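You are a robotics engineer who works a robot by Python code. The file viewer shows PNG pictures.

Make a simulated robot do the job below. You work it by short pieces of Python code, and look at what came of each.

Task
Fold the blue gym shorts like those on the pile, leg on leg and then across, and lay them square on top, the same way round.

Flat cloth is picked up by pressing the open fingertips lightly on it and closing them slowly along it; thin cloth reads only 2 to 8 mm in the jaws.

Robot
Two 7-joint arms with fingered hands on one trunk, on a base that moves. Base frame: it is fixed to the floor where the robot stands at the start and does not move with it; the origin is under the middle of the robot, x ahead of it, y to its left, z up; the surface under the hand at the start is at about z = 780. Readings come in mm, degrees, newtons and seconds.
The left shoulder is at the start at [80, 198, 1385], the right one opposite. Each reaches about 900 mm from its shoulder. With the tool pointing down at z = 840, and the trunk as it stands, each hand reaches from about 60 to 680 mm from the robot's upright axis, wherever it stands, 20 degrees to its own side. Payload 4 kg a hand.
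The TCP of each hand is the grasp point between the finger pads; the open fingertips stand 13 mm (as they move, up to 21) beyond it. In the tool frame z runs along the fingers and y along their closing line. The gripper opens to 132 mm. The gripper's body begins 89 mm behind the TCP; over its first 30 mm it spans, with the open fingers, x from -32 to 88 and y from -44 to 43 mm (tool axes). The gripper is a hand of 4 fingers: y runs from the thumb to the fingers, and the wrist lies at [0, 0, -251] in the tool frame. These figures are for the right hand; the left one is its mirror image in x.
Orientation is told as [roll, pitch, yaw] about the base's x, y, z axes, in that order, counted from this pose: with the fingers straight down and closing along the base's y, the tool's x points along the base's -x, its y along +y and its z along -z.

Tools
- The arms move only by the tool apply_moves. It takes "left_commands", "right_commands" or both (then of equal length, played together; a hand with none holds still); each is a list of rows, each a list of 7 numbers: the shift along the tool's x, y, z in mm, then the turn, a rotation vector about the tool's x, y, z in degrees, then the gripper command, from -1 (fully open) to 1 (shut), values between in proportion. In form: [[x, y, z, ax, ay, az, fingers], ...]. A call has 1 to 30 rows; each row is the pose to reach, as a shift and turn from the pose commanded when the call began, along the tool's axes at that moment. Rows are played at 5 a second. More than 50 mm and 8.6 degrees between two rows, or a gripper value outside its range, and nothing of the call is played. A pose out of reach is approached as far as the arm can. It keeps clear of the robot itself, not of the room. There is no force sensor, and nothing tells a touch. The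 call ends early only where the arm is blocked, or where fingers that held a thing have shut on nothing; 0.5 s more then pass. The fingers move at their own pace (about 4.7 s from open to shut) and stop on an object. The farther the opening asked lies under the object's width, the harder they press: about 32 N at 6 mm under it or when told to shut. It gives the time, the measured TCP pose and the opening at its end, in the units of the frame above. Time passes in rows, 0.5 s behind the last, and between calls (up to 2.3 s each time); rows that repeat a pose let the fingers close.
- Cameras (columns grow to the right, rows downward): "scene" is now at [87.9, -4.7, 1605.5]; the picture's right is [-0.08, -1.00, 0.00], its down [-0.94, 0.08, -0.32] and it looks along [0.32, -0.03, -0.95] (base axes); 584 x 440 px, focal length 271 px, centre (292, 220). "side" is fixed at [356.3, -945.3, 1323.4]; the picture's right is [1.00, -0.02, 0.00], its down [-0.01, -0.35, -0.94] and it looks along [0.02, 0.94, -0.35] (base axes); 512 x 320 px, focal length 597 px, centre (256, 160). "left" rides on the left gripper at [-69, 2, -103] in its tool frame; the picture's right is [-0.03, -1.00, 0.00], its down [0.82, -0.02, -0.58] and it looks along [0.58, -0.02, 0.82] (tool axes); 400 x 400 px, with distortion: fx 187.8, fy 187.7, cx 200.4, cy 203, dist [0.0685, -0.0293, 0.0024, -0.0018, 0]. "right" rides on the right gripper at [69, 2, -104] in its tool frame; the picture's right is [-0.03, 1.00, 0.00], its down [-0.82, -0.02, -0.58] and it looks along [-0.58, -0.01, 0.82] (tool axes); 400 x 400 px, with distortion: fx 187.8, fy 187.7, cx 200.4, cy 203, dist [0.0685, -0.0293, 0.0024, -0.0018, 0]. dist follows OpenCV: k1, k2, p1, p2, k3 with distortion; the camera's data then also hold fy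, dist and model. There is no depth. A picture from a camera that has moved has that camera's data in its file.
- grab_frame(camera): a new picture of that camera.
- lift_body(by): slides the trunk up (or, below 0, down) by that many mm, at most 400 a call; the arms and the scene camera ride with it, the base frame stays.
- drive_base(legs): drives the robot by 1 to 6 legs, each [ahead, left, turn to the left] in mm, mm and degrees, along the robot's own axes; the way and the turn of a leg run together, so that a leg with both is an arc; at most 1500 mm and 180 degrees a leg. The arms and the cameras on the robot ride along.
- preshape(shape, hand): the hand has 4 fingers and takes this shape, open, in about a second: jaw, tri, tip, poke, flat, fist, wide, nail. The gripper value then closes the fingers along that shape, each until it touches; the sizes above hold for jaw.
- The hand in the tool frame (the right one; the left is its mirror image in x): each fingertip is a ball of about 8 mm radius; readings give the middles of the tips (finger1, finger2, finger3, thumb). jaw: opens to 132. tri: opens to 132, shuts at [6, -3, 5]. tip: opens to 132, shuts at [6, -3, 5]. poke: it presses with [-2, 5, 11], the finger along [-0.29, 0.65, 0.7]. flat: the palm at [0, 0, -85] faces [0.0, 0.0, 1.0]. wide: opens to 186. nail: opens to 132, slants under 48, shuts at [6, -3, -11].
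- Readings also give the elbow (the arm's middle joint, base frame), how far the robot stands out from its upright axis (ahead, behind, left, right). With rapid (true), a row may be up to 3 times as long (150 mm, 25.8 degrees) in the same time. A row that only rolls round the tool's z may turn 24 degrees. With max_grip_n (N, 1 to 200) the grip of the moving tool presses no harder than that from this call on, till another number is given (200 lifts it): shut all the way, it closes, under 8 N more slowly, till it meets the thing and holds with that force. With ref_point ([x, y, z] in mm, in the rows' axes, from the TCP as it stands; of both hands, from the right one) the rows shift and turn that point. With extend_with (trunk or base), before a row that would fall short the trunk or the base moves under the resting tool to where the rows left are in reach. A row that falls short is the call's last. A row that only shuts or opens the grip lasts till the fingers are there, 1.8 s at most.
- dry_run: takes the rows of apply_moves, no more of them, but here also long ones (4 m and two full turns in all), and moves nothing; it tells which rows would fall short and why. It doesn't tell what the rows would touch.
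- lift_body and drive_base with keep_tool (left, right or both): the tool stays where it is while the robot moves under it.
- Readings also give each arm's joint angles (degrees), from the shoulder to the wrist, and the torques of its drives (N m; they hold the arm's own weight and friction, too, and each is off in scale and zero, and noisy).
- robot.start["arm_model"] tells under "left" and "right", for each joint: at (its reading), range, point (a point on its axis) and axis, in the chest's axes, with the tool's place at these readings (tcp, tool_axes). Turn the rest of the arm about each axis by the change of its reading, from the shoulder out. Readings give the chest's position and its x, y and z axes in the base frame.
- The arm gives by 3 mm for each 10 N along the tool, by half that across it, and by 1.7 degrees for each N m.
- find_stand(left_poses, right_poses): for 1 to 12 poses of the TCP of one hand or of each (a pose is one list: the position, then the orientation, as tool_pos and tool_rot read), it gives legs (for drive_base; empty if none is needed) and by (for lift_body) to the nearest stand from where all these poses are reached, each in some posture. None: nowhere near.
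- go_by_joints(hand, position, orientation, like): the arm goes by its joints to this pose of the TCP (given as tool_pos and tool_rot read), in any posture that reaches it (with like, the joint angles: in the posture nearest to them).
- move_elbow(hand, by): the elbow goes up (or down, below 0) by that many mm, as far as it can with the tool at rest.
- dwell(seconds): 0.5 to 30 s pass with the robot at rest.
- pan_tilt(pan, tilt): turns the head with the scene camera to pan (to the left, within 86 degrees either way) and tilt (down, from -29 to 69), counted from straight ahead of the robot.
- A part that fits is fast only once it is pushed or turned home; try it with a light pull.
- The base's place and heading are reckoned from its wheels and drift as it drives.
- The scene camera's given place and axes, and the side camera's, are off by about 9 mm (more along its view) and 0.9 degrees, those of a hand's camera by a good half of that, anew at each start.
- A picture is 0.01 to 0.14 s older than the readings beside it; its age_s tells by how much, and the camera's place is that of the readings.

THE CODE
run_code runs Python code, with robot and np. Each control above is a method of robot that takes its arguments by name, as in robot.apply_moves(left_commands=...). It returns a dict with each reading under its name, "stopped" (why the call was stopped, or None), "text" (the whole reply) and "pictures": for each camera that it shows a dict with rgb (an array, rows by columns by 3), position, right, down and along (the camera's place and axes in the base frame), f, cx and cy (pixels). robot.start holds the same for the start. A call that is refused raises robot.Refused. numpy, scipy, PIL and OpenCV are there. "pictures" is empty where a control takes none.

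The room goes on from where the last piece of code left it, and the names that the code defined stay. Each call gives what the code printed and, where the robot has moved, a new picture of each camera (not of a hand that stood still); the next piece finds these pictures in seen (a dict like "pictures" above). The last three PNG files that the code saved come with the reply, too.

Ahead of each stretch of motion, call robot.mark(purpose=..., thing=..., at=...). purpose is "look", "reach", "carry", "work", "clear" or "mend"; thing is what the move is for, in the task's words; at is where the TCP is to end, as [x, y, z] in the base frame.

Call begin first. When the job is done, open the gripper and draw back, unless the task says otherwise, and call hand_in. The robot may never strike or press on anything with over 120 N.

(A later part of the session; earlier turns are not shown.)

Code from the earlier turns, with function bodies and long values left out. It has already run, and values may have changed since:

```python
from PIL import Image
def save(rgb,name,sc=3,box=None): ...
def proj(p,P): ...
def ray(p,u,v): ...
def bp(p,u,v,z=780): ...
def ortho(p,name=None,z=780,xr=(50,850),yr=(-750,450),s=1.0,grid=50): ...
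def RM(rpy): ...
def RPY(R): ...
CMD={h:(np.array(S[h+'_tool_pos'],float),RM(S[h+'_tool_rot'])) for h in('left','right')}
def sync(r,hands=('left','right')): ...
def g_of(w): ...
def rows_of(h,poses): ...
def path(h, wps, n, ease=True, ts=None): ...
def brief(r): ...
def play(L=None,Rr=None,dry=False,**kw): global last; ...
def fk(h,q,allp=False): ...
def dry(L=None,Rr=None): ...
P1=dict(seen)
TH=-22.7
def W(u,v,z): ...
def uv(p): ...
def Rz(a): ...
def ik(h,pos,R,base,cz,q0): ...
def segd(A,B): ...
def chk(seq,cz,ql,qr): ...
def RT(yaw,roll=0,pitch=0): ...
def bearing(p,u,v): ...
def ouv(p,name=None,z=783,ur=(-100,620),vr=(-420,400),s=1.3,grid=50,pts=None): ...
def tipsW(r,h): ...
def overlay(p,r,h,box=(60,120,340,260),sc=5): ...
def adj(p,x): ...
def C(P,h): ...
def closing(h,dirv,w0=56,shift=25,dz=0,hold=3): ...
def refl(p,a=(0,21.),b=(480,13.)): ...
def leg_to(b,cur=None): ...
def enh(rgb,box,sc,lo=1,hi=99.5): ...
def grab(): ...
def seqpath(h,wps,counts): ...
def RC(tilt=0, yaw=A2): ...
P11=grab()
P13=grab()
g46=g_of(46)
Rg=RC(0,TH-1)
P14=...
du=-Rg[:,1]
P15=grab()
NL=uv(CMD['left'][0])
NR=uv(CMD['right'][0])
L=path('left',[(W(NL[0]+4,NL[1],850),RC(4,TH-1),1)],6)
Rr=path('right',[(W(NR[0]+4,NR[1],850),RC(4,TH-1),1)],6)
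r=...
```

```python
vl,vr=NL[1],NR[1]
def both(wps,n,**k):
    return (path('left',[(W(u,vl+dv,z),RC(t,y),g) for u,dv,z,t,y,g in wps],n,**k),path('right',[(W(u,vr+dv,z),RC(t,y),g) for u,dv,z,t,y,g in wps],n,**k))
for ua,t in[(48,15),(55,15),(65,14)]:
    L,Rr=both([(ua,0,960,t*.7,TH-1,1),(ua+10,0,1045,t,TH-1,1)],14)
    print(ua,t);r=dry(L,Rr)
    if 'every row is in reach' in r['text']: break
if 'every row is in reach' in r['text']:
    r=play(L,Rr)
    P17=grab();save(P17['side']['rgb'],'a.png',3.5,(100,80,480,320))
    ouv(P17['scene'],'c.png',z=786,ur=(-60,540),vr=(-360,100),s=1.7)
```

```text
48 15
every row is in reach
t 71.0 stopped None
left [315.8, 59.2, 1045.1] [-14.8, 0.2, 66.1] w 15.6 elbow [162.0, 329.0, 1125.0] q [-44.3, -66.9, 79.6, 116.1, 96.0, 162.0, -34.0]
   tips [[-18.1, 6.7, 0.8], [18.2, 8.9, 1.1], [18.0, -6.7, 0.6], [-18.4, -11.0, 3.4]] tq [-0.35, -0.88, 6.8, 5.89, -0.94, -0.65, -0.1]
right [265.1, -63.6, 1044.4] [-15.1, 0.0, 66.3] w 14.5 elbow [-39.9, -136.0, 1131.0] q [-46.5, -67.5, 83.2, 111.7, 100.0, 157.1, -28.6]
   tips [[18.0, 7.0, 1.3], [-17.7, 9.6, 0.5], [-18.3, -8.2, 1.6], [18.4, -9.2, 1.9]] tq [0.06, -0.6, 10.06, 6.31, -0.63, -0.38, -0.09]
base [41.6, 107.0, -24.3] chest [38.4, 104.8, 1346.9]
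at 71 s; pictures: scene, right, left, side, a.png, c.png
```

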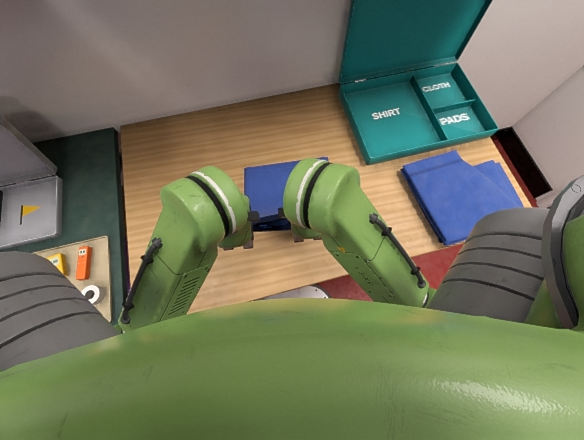

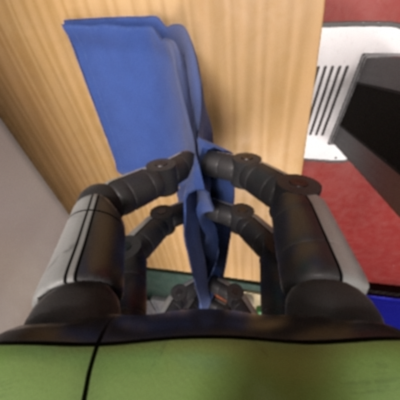

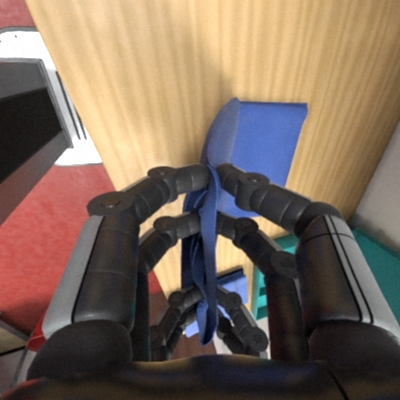

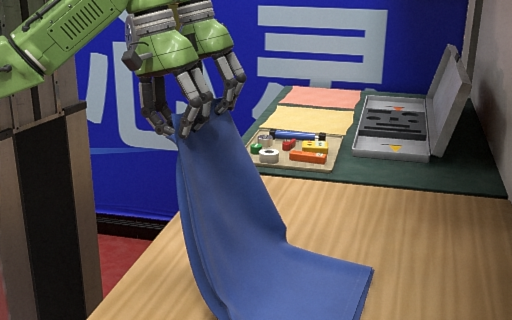

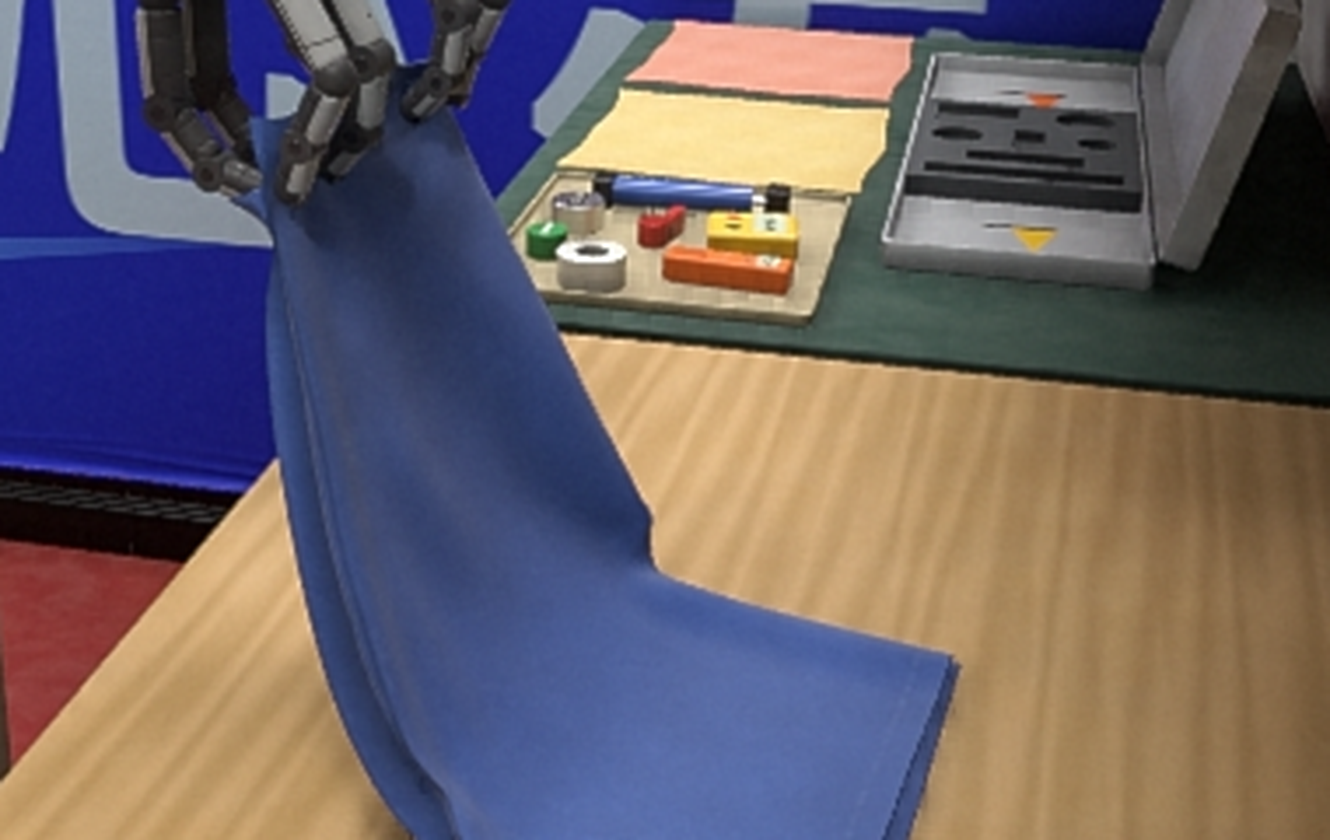

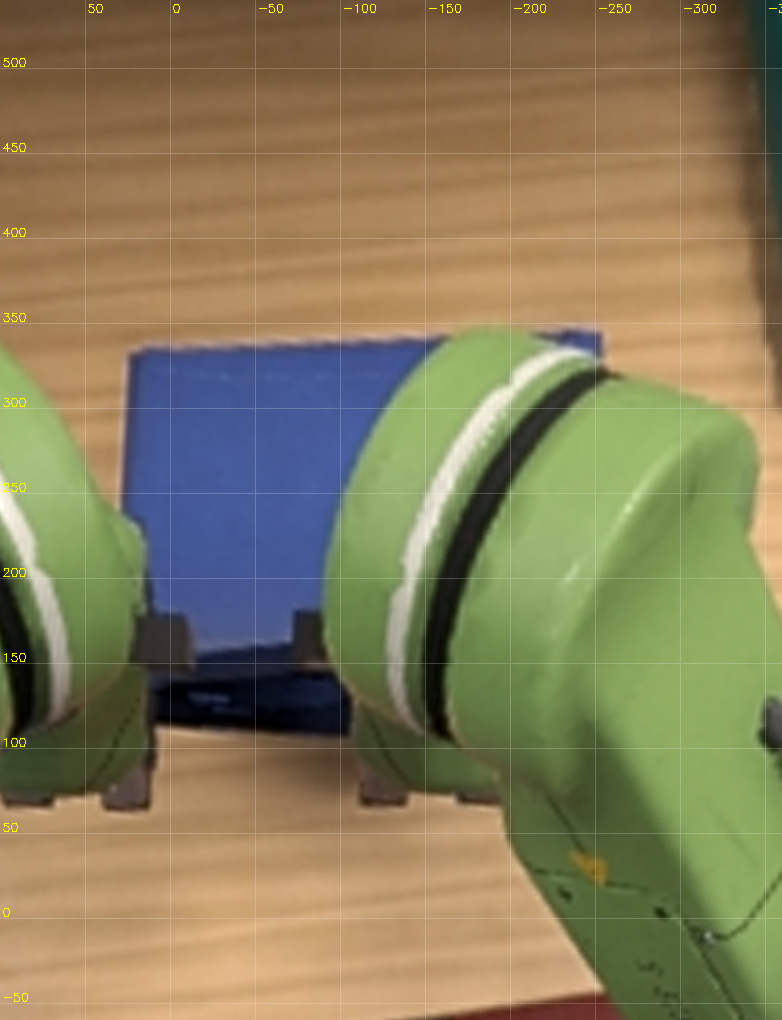

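```python
Image.fromarray(np.hstack([ouv(C(P17,'left'),z=786,ur=(40,420),vr=(-300,80),s=1.8,grid=20),ouv(C(P17,'right'),z=786,ur=(40,420),vr=(-300,80),s=1.8,grid=20)])).save('a.png')
```

```text
at 71 s; pictures: a.png
```

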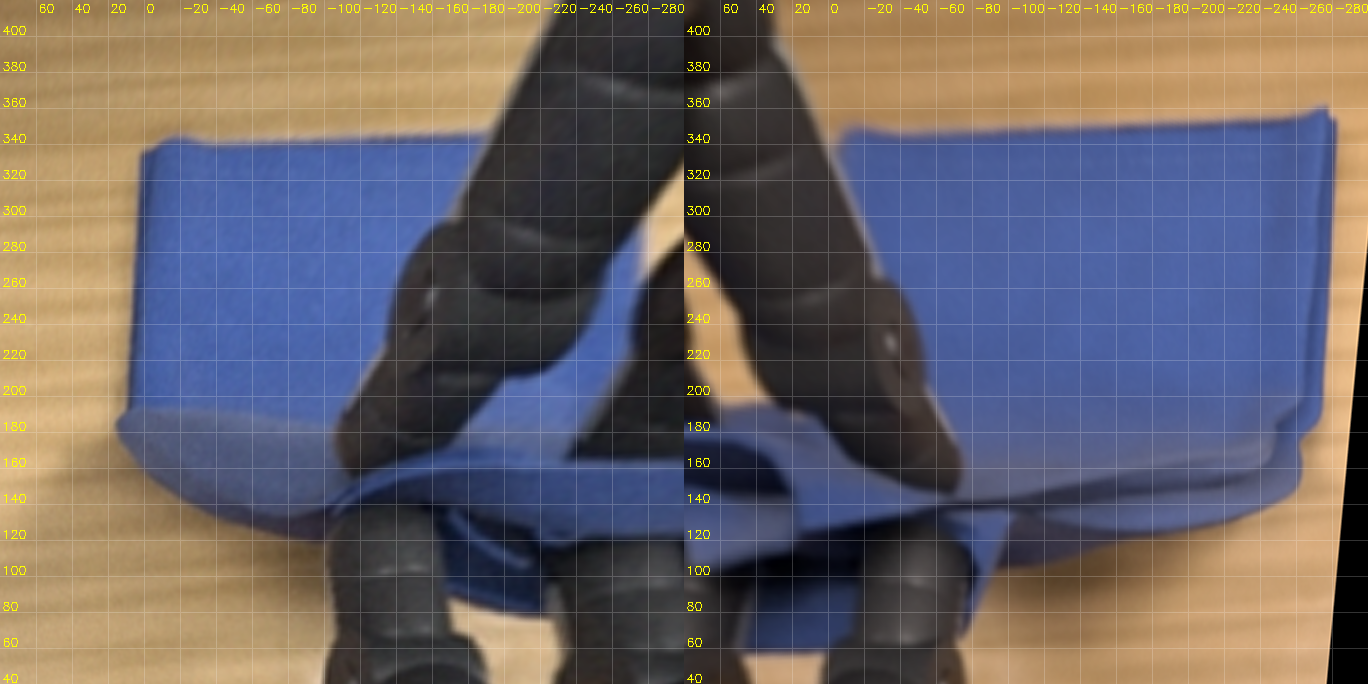

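```python
r=robot.drive_base(legs=[[80,-7,2.3]]);last=r;brief(r);sync(r)
for h in('left','right'): print(uv(last[h+'_tool_pos']))
A3=TH+2.3
def pair(u,z,t,g,spread=0):
    # along the new axis of the shorts; u is that of the left pinch
    v=-6+0.042*(u-150)
    return (W(u,v+spread,z),RC(t,A3),g),(W(u+5.5,v-133.5-spread,z),RC(t,A3),g)
def both2(wps,n,**k):
    ps=[pair(*w) for w in wps]
    return path('left',[p[0] for p in ps],n,**k),path('right',[p[1] for p in ps],n,**k)
L,Rr=both2([(175,1012,8,1),(255,930,-8,1),(335,850,-20,1),(368,820,-25,1)],20)
r=dry(L,Rr)
if 'every row is in reach' in r['text']:
    r=play(L,Rr)
    P18=grab();save(P18['side']['rgb'],'a.png',4,(150,160,480,320))
    Image.fromarray(np.hstack([ouv(C(P18,'left'),z=788,ur=(100,480),vr=(-300,80),s=1.8,grid=20),ouv(C(P18,'right'),z=788,ur=(100,480),vr=(-300,80),s=1.8,grid=20)])).save('b.png')
    ouv(P18['scene'],'c.png',z=788,ur=(0,540),vr=(-360,100),s=1.7)
```

```text
t 73.2 stopped None
left [389.4, 30.5, 1044.1] [-14.6, 0.2, 68.4] w 15.6 elbow [224.0, 295.0, 1125.0] q [-44.4, -66.8, 79.5, 116.1, 96.0, 162.0, -33.8]
   tips [[-18.1, 6.7, 0.8], [18.2, 8.9, 1.1], [18.0, -6.7, 0.6], [-18.4, -11.0, 3.4]] tq [-0.48, -1.53, 7.37, 6.3, -0.86, -0.56, -0.1]
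right [344.1, -94.1, 1043.6] [-15.0, 0.1, 68.5] w 14.5 elbow [39.0, -177.0, 1131.0] q [-46.4, -67.6, 83.3, 111.5, 99.9, 157.1, -28.6]
   tips [[18.0, 7.0, 1.3], [-17.7, 9.6, 0.5], [-18.3, -8.2, 1.6], [18.4, -9.2, 1.9]] tq [-0.3, -1.52, 9.76, 6.65, -0.5, -0.3, -0.06]
base [105.9, 64.6, -22.0] chest [111.2, 65.1, 1346.9]
[136.65188375  -9.50119292]
[ 142.94480117 -141.93098258]
every row is in reach
t 77.6 stopped None
left [606.7, -46.4, 820.2] [24.9, 0.0, 69.8] w 14.7 elbow [458.0, 83.0, 1138.0] q [-11.9, 30.0, 26.3, 24.1, 137.9, 131.5, -33.9]
   tips [[-17.9, 7.2, 3.1], [17.7, 8.3, 1.7], [18.0, -6.7, 0.6], [-17.7, -10.2, 1.6]] tq [0.35, 15.48, 9.98, 6.04, -1.04, -0.29, -0.09]
right [561.0, -171.5, 820.8] [25.2, 0.0, 69.7] w 13.9 elbow [369.0, -175.0, 1153.0] q [-15.8, 37.7, 19.6, 20.0, 141.0, 126.8, -31.1]
   tips [[18.3, 8.3, 2.5], [-17.3, 8.8, 2.6], [-18.8, -7.4, 2.4], [17.7, -7.7, 2.1]] tq [0.26, 14.74, 13.03, 6.35, -0.6, 0.11, 0.02]
base [105.5, 64.8, -22.0] chest [112.6, 65.0, 1346.2]
at 78 s; pictures: scene, right, left, side, a.png, b.png, c.png
```

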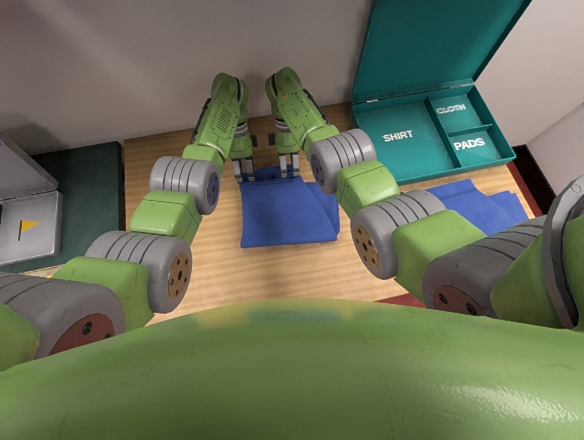

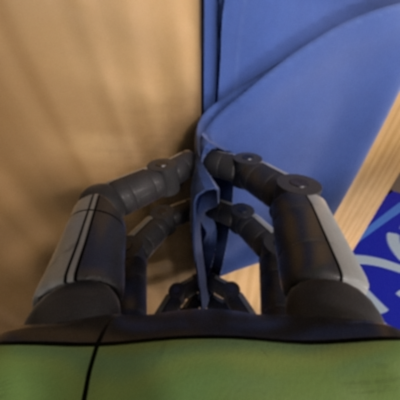

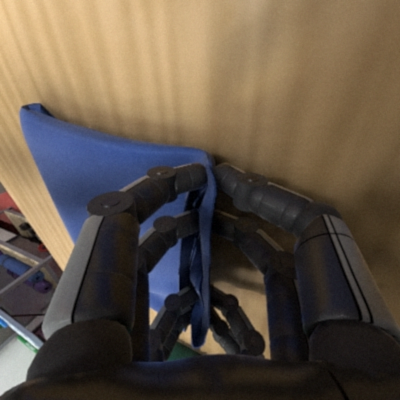

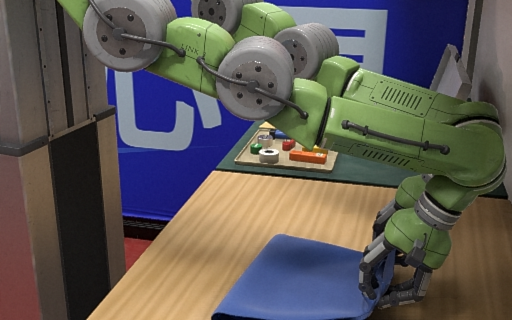

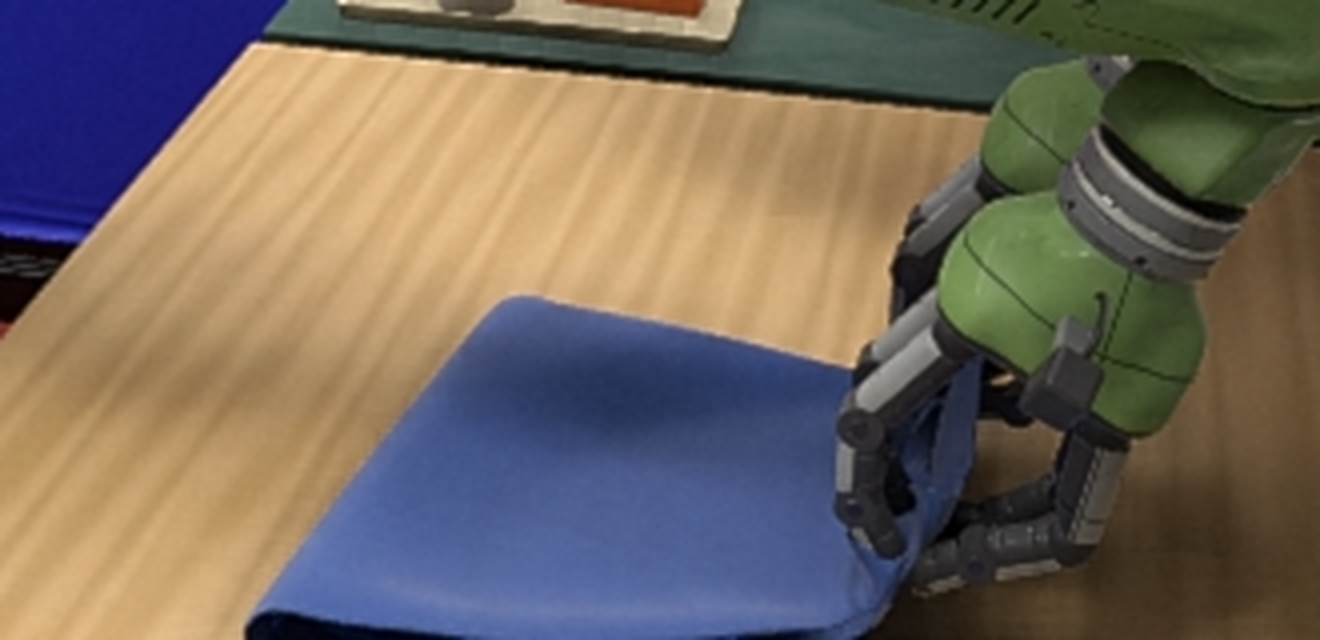

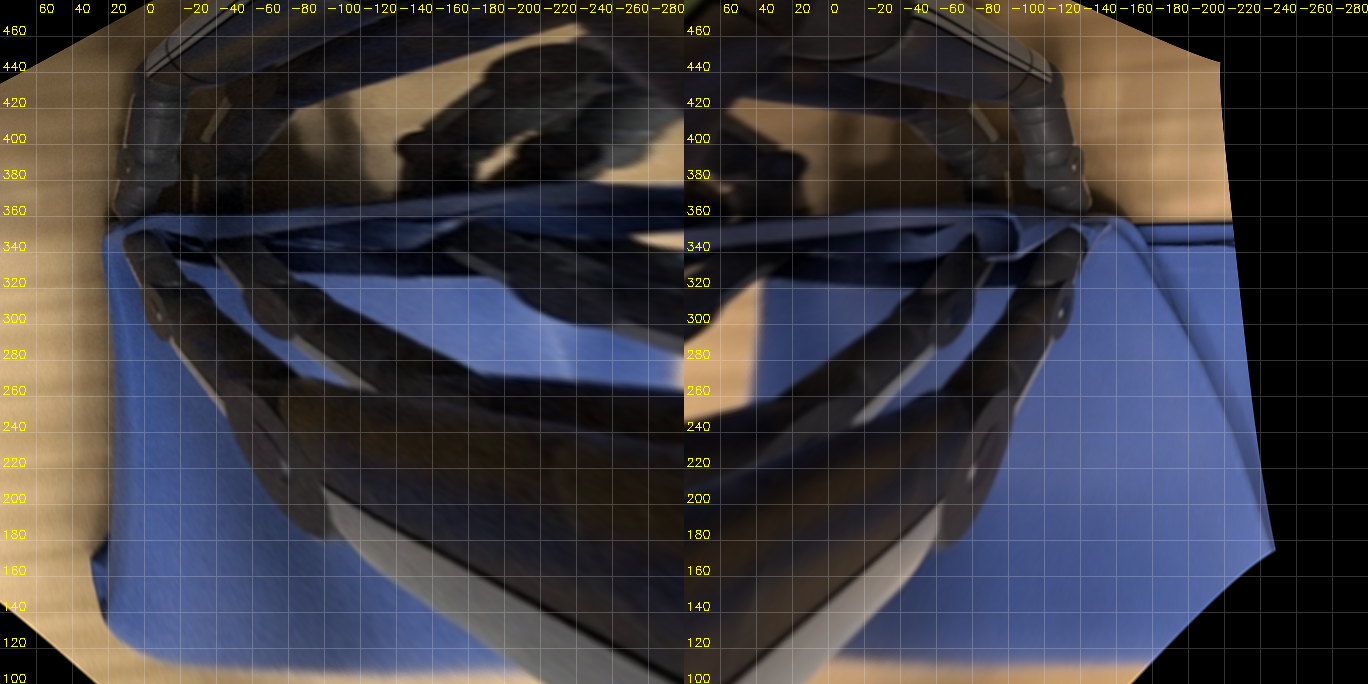

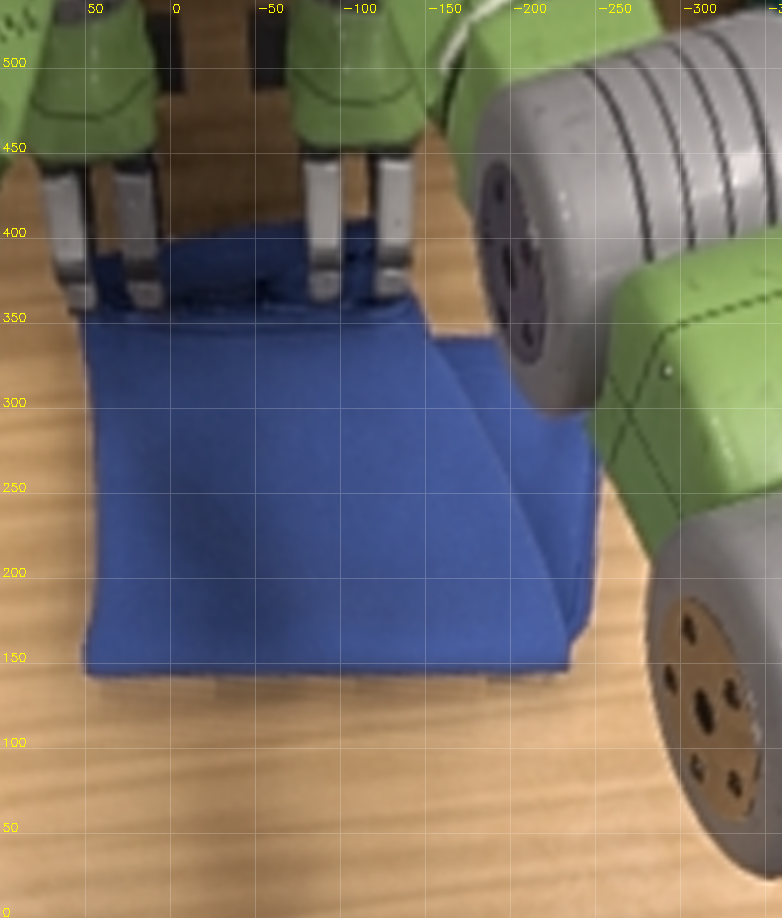

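```python
def both3(wps,counts):
    ps=[pair(*w) for w in wps]
    return seqpath('left',[p[0] for p in ps],counts),seqpath('right',[p[1] for p in ps],counts)
L,Rr=both3([(376,811,-25,1),(384,815,-12,g_of(54))],[3,10])
r=dry(L,Rr)
if 'every row is in reach' in r['text']:
    robot.mark(purpose='clear',thing='let go of the waistband of the shorts',at=list(Rr[-1][0].round()))
    r=play(L,Rr)
    P19=grab();save(P19['side']['rgb'],'a.png',6,(280,210,480,320))
    Image.fromarray(np.hstack([enh(P19[h]['rgb'],(80,60,320,340),3) for h in('left','right')])).save('b.png')
    ouv(P19['scene'],'c.png',z=788,ur=(0,540),vr=(-360,100),s=1.7)
```

```text
every row is in reach
t 81.6 stopped None
left [621.9, -51.8, 817.2] [12.2, 0.2, 69.6] w 53.7 elbow [419.0, 106.0, 1105.0] q [-12.8, 16.4, 33.4, 39.5, 138.9, 125.8, -29.6]
   tips [[-18.0, 35.2, 5.5], [17.9, 34.0, 4.2], [18.2, -34.8, 4.7], [-17.5, -34.7, 4.8]] tq [-0.62, 14.54, 9.81, 6.09, 0.04, 0.1, -0.1]
right [574.8, -176.8, 815.8] [12.1, 0.1, 69.6] w 51.9 elbow [319.0, -166.0, 1112.0] q [-16.8, 20.7, 30.4, 36.5, 140.3, 123.1, -27.3]
   tips [[17.5, 35.1, 6.1], [-19.2, 33.8, 5.7], [-18.7, -34.4, 6.0], [18.9, -34.0, 6.0]] tq [-0.42, 13.33, 12.84, 6.24, -0.04, 0.25, -0.02]
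base [105.5, 64.8, -22.0] chest [111.3, 65.6, 1346.3]
at 82 s; pictures: scene, right, left, side, a.png, b.png, c.png
```

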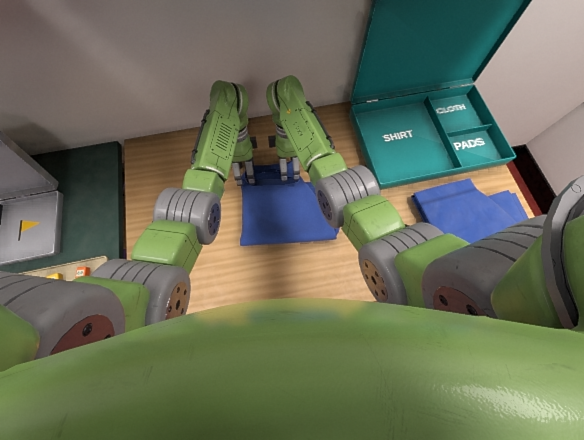

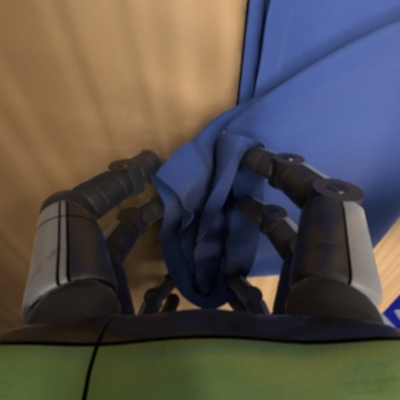

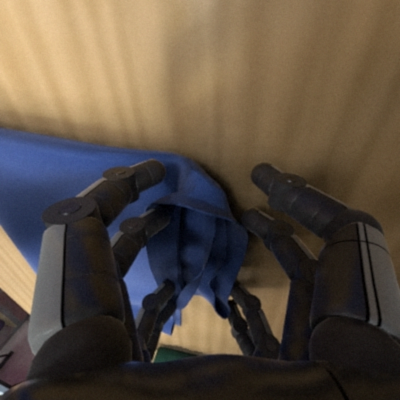

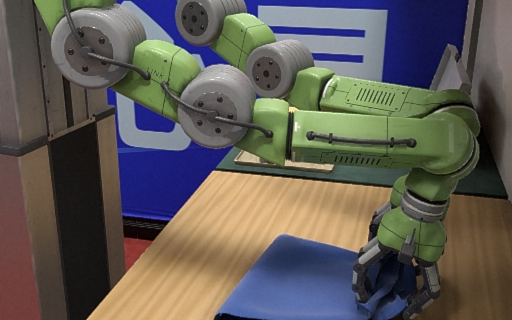

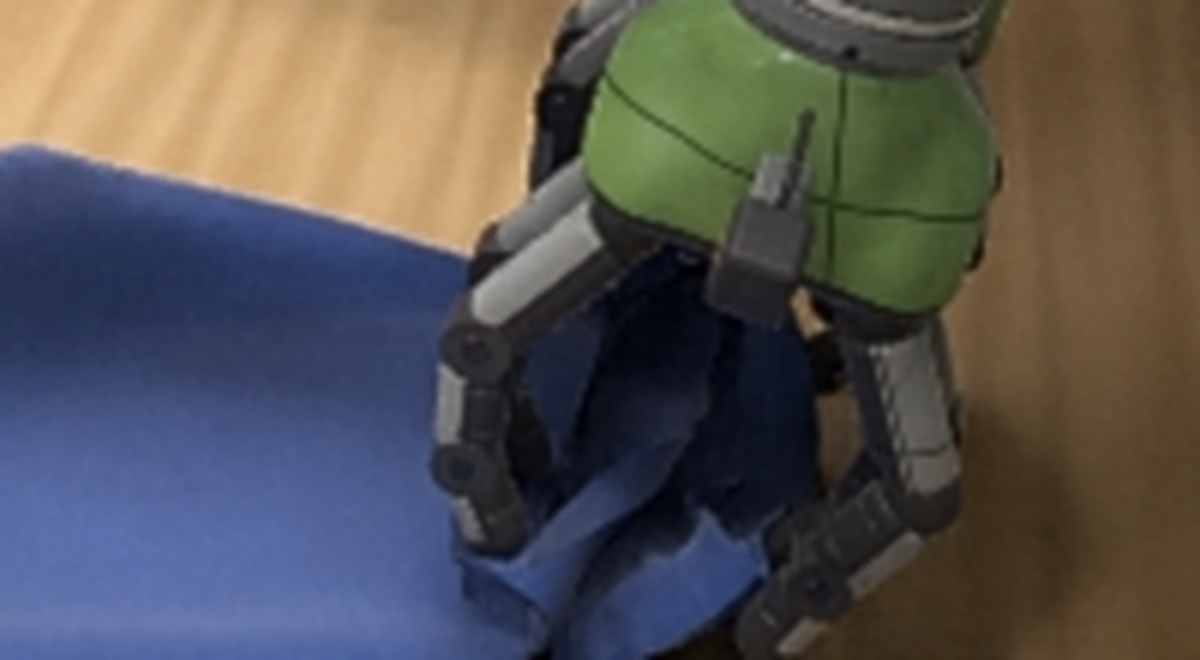

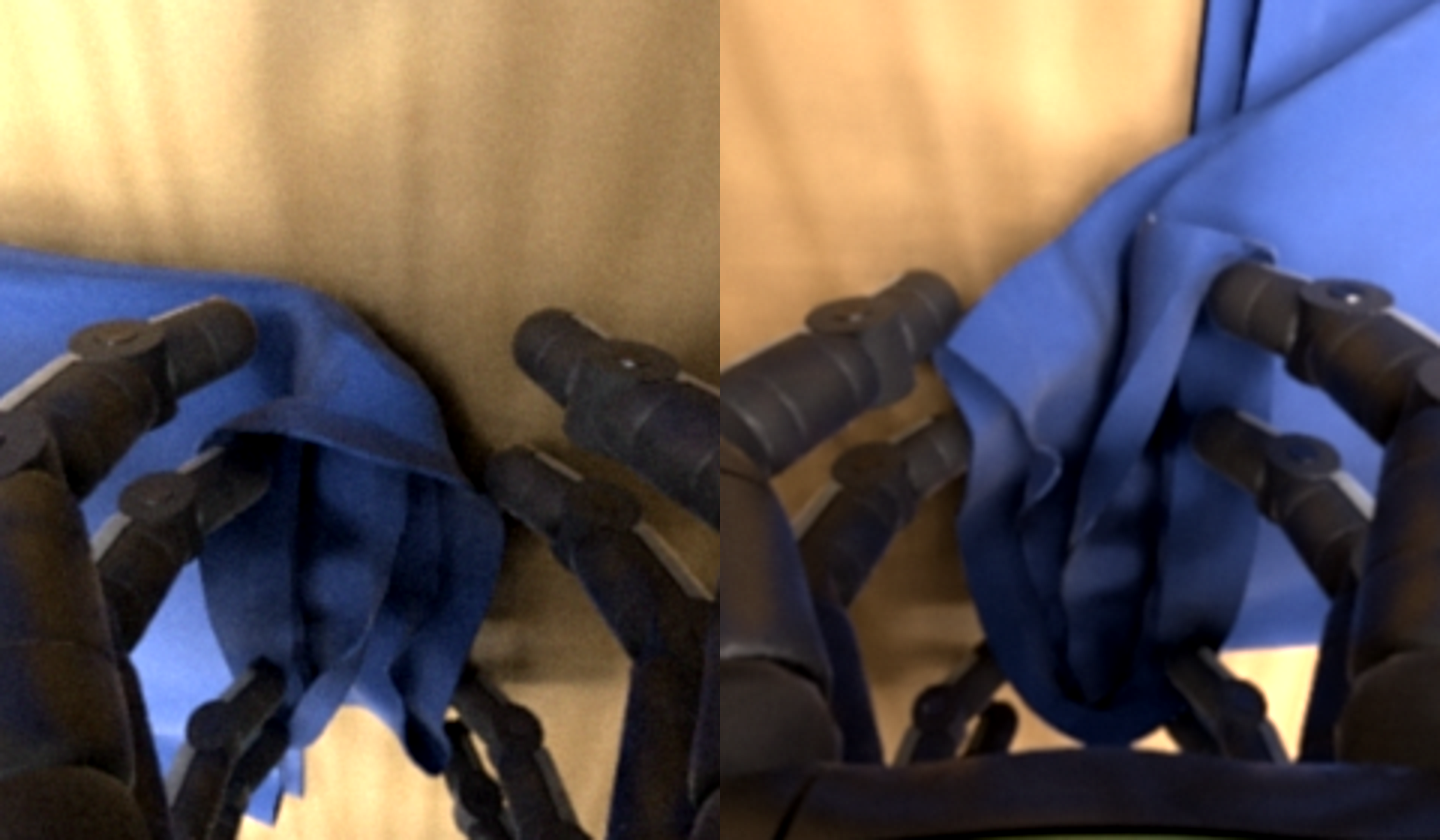

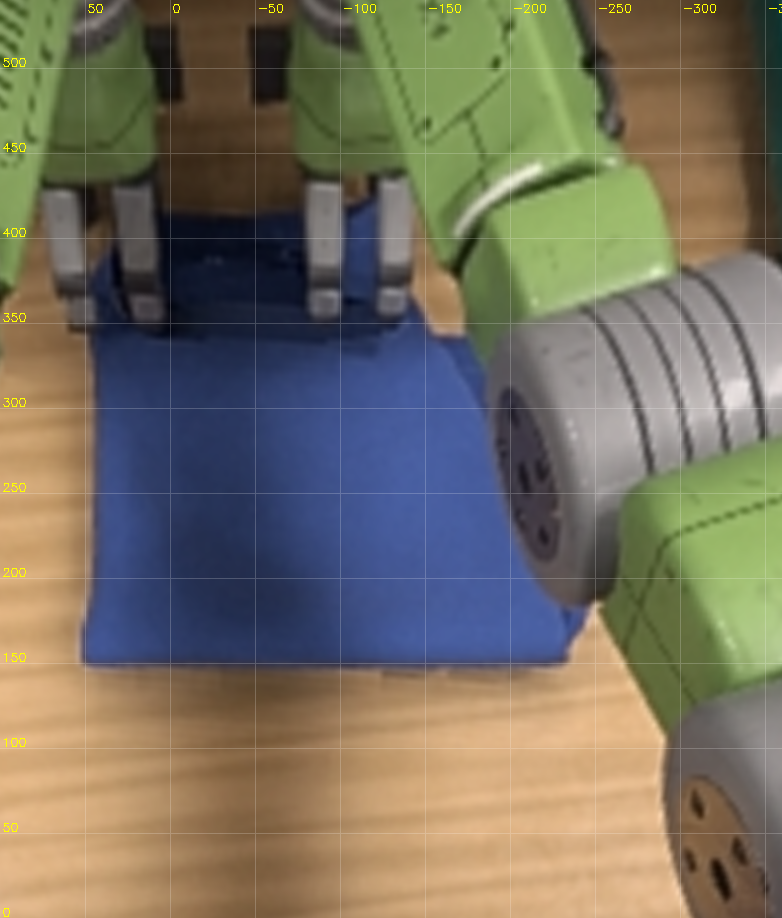

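```python
g100=g_of(100)
L,Rr=both3([(384,819,-1,g_of(88)),(384,815,6,g100),(428,809,6,g100),(482,808,6,g100),(497,822,6,g100),(470,885,4,g100)],[7,3,4,5,2,5])
r=dry(L,Rr)
if 'every row is in reach' in r['text']:
    robot.mark(purpose='work',thing='stroke the waistband of the shorts flat',at=list(Rr[-1][0].round()))
    r=play(L,Rr)
    P20=grab();save(P20['side']['rgb'],'a.png',4.5,(200,200,500,320))
    Image.fromarray(np.hstack([enh(P20[h]['rgb'],(0,60,400,340),1.8) for h in('left','right')])).save('b.png')
    ouv(P20['scene'],'c.png',z=788,ur=(60,540),vr=(-360,100),s=2)
```

```text
every row is in reach
t 87.4 stopped None
left [702.0, -81.2, 886.9] [-4.2, 0.2, 69.7] w 100.8 elbow [429.0, 101.0, 1124.0] q [-12.4, 17.8, 37.8, 44.0, 139.7, 117.2, -25.3]
   tips [[-17.5, 58.2, 5.8], [18.7, 57.7, 5.0], [17.9, -57.2, 6.0], [-17.5, -57.9, 6.0]] tq [-0.56, 15.24, 10.32, 6.39, -0.23, -0.08, -0.13]
right [656.0, -206.3, 886.6] [-4.2, -0.2, 69.5] w 100.5 elbow [330.0, -169.0, 1128.0] q [-16.4, 23.0, 32.2, 43.6, 140.4, 116.0, -24.0]
   tips [[18.2, 57.6, 6.2], [-18.5, 58.3, 4.8], [-18.0, -57.0, 5.7], [19.6, -57.4, 5.0]] tq [-0.05, 13.57, 13.11, 6.72, -0.06, 0.12, -0.06]
base [105.5, 64.8, -22.0] chest [111.1, 65.7, 1349.1]
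at 87 s; pictures: scene, right, left, side, a.png, b.png, c.png
```

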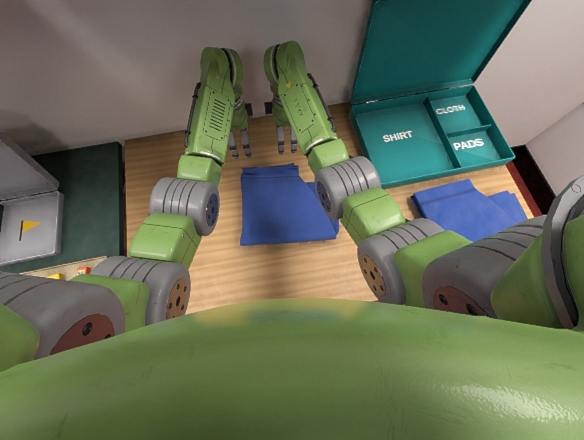

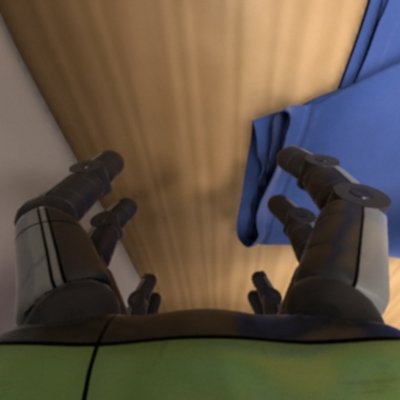

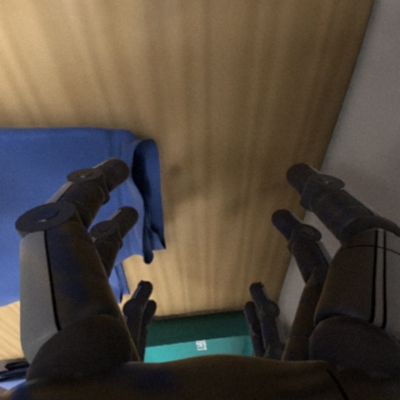

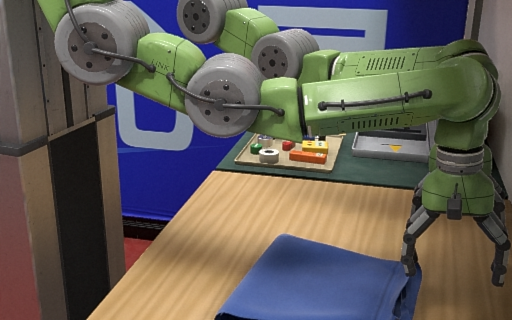

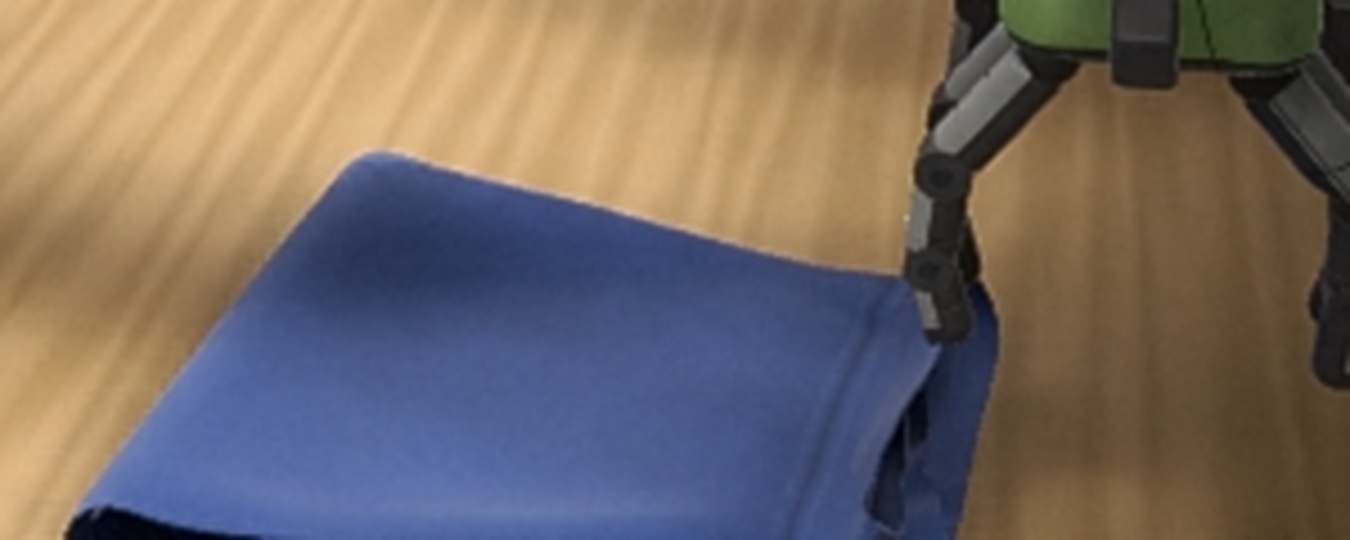

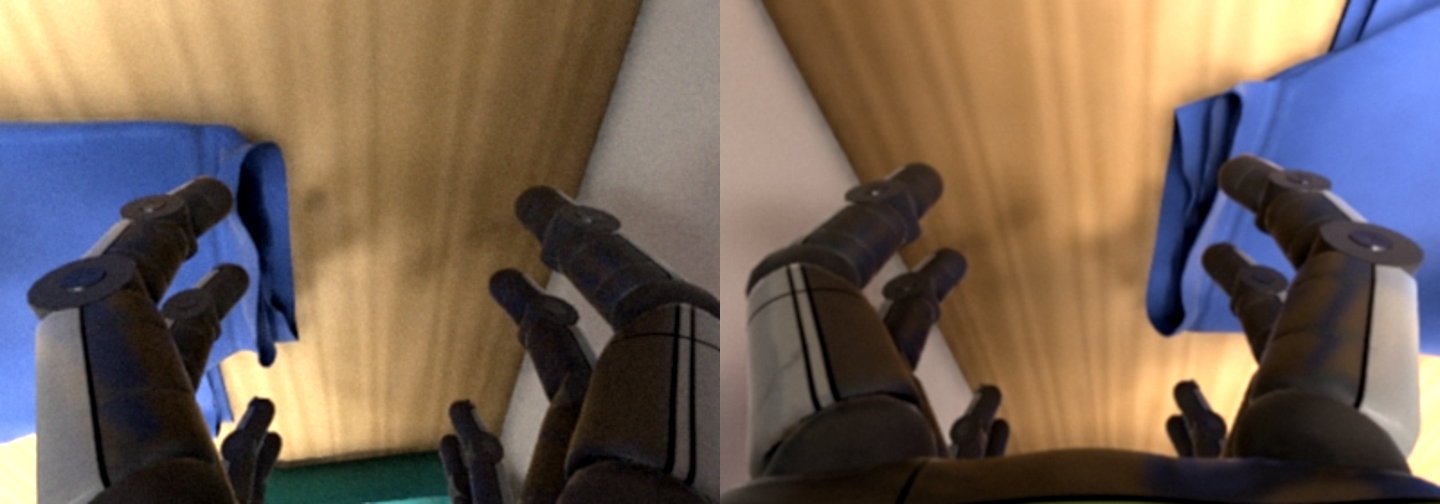

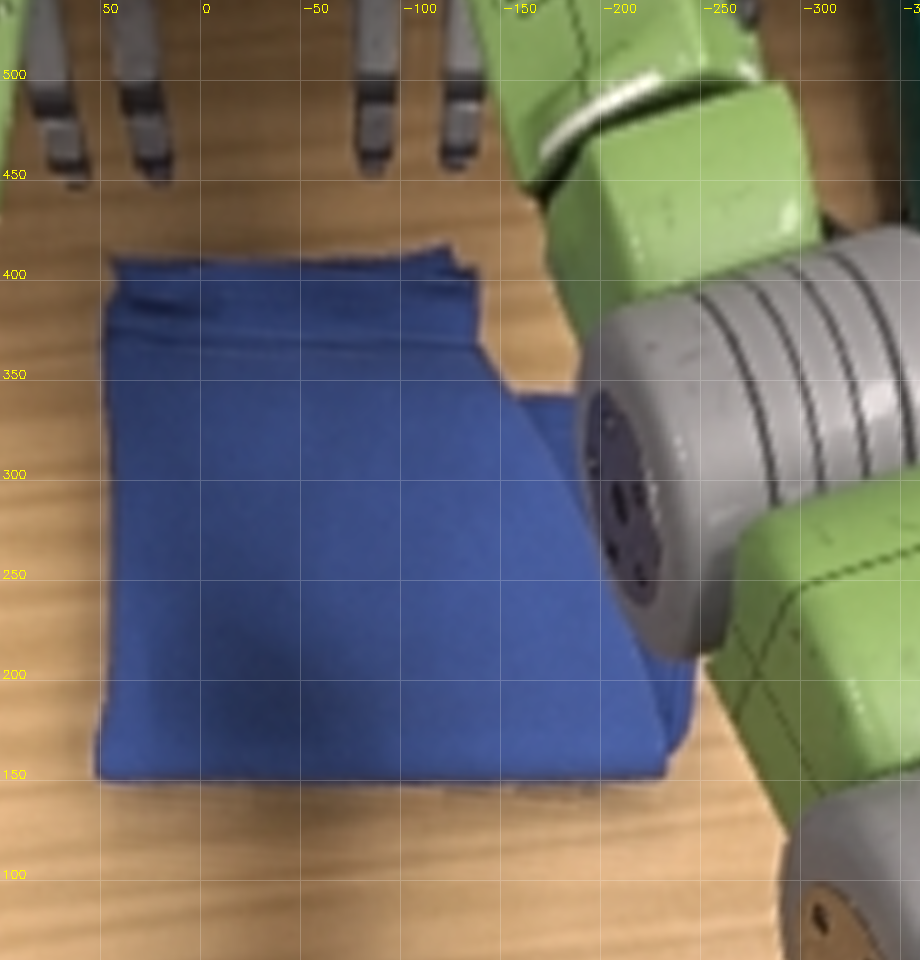

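```python
a=ortho(C(P1,'right'),None,z=0,xr=(-1200,600),yr=(-2000,0),s=0.35,grid=200)
b=ortho(C(P17,'left'),None,z=0,xr=(-1200,600),yr=(-2000,0),s=0.35,grid=200)
c=ortho(C(P11,'left'),None,z=0,xr=(-1200,600),yr=(-2000,0),s=0.35,grid=200)
d=ortho(P13['scene'],None,z=0,xr=(-1200,600),yr=(-2000,0),s=0.35,grid=200)
Image.fromarray(np.vstack([np.hstack([a,b]),np.hstack([c,d])])).save('a.png')
Image.fromarray(np.hstack([np.array(Image.fromarray(P[h]['rgb']).resize((700,700),Image.BICUBIC)) for P,h in((P18,'left'),(P14,'left'))])).save('b.png')
Image.fromarray(np.hstack([ortho(P13['scene'],None,z=810,xr=(-50,420),yr=(-820,-360),s=1.5),ortho(C(P1,'right'),None,z=810,xr=(-50,420),yr=(-820,-360),s=1.5)])).save('c.png')
```

```text
at 87 s; pictures: a.png, b.png, c.png
```

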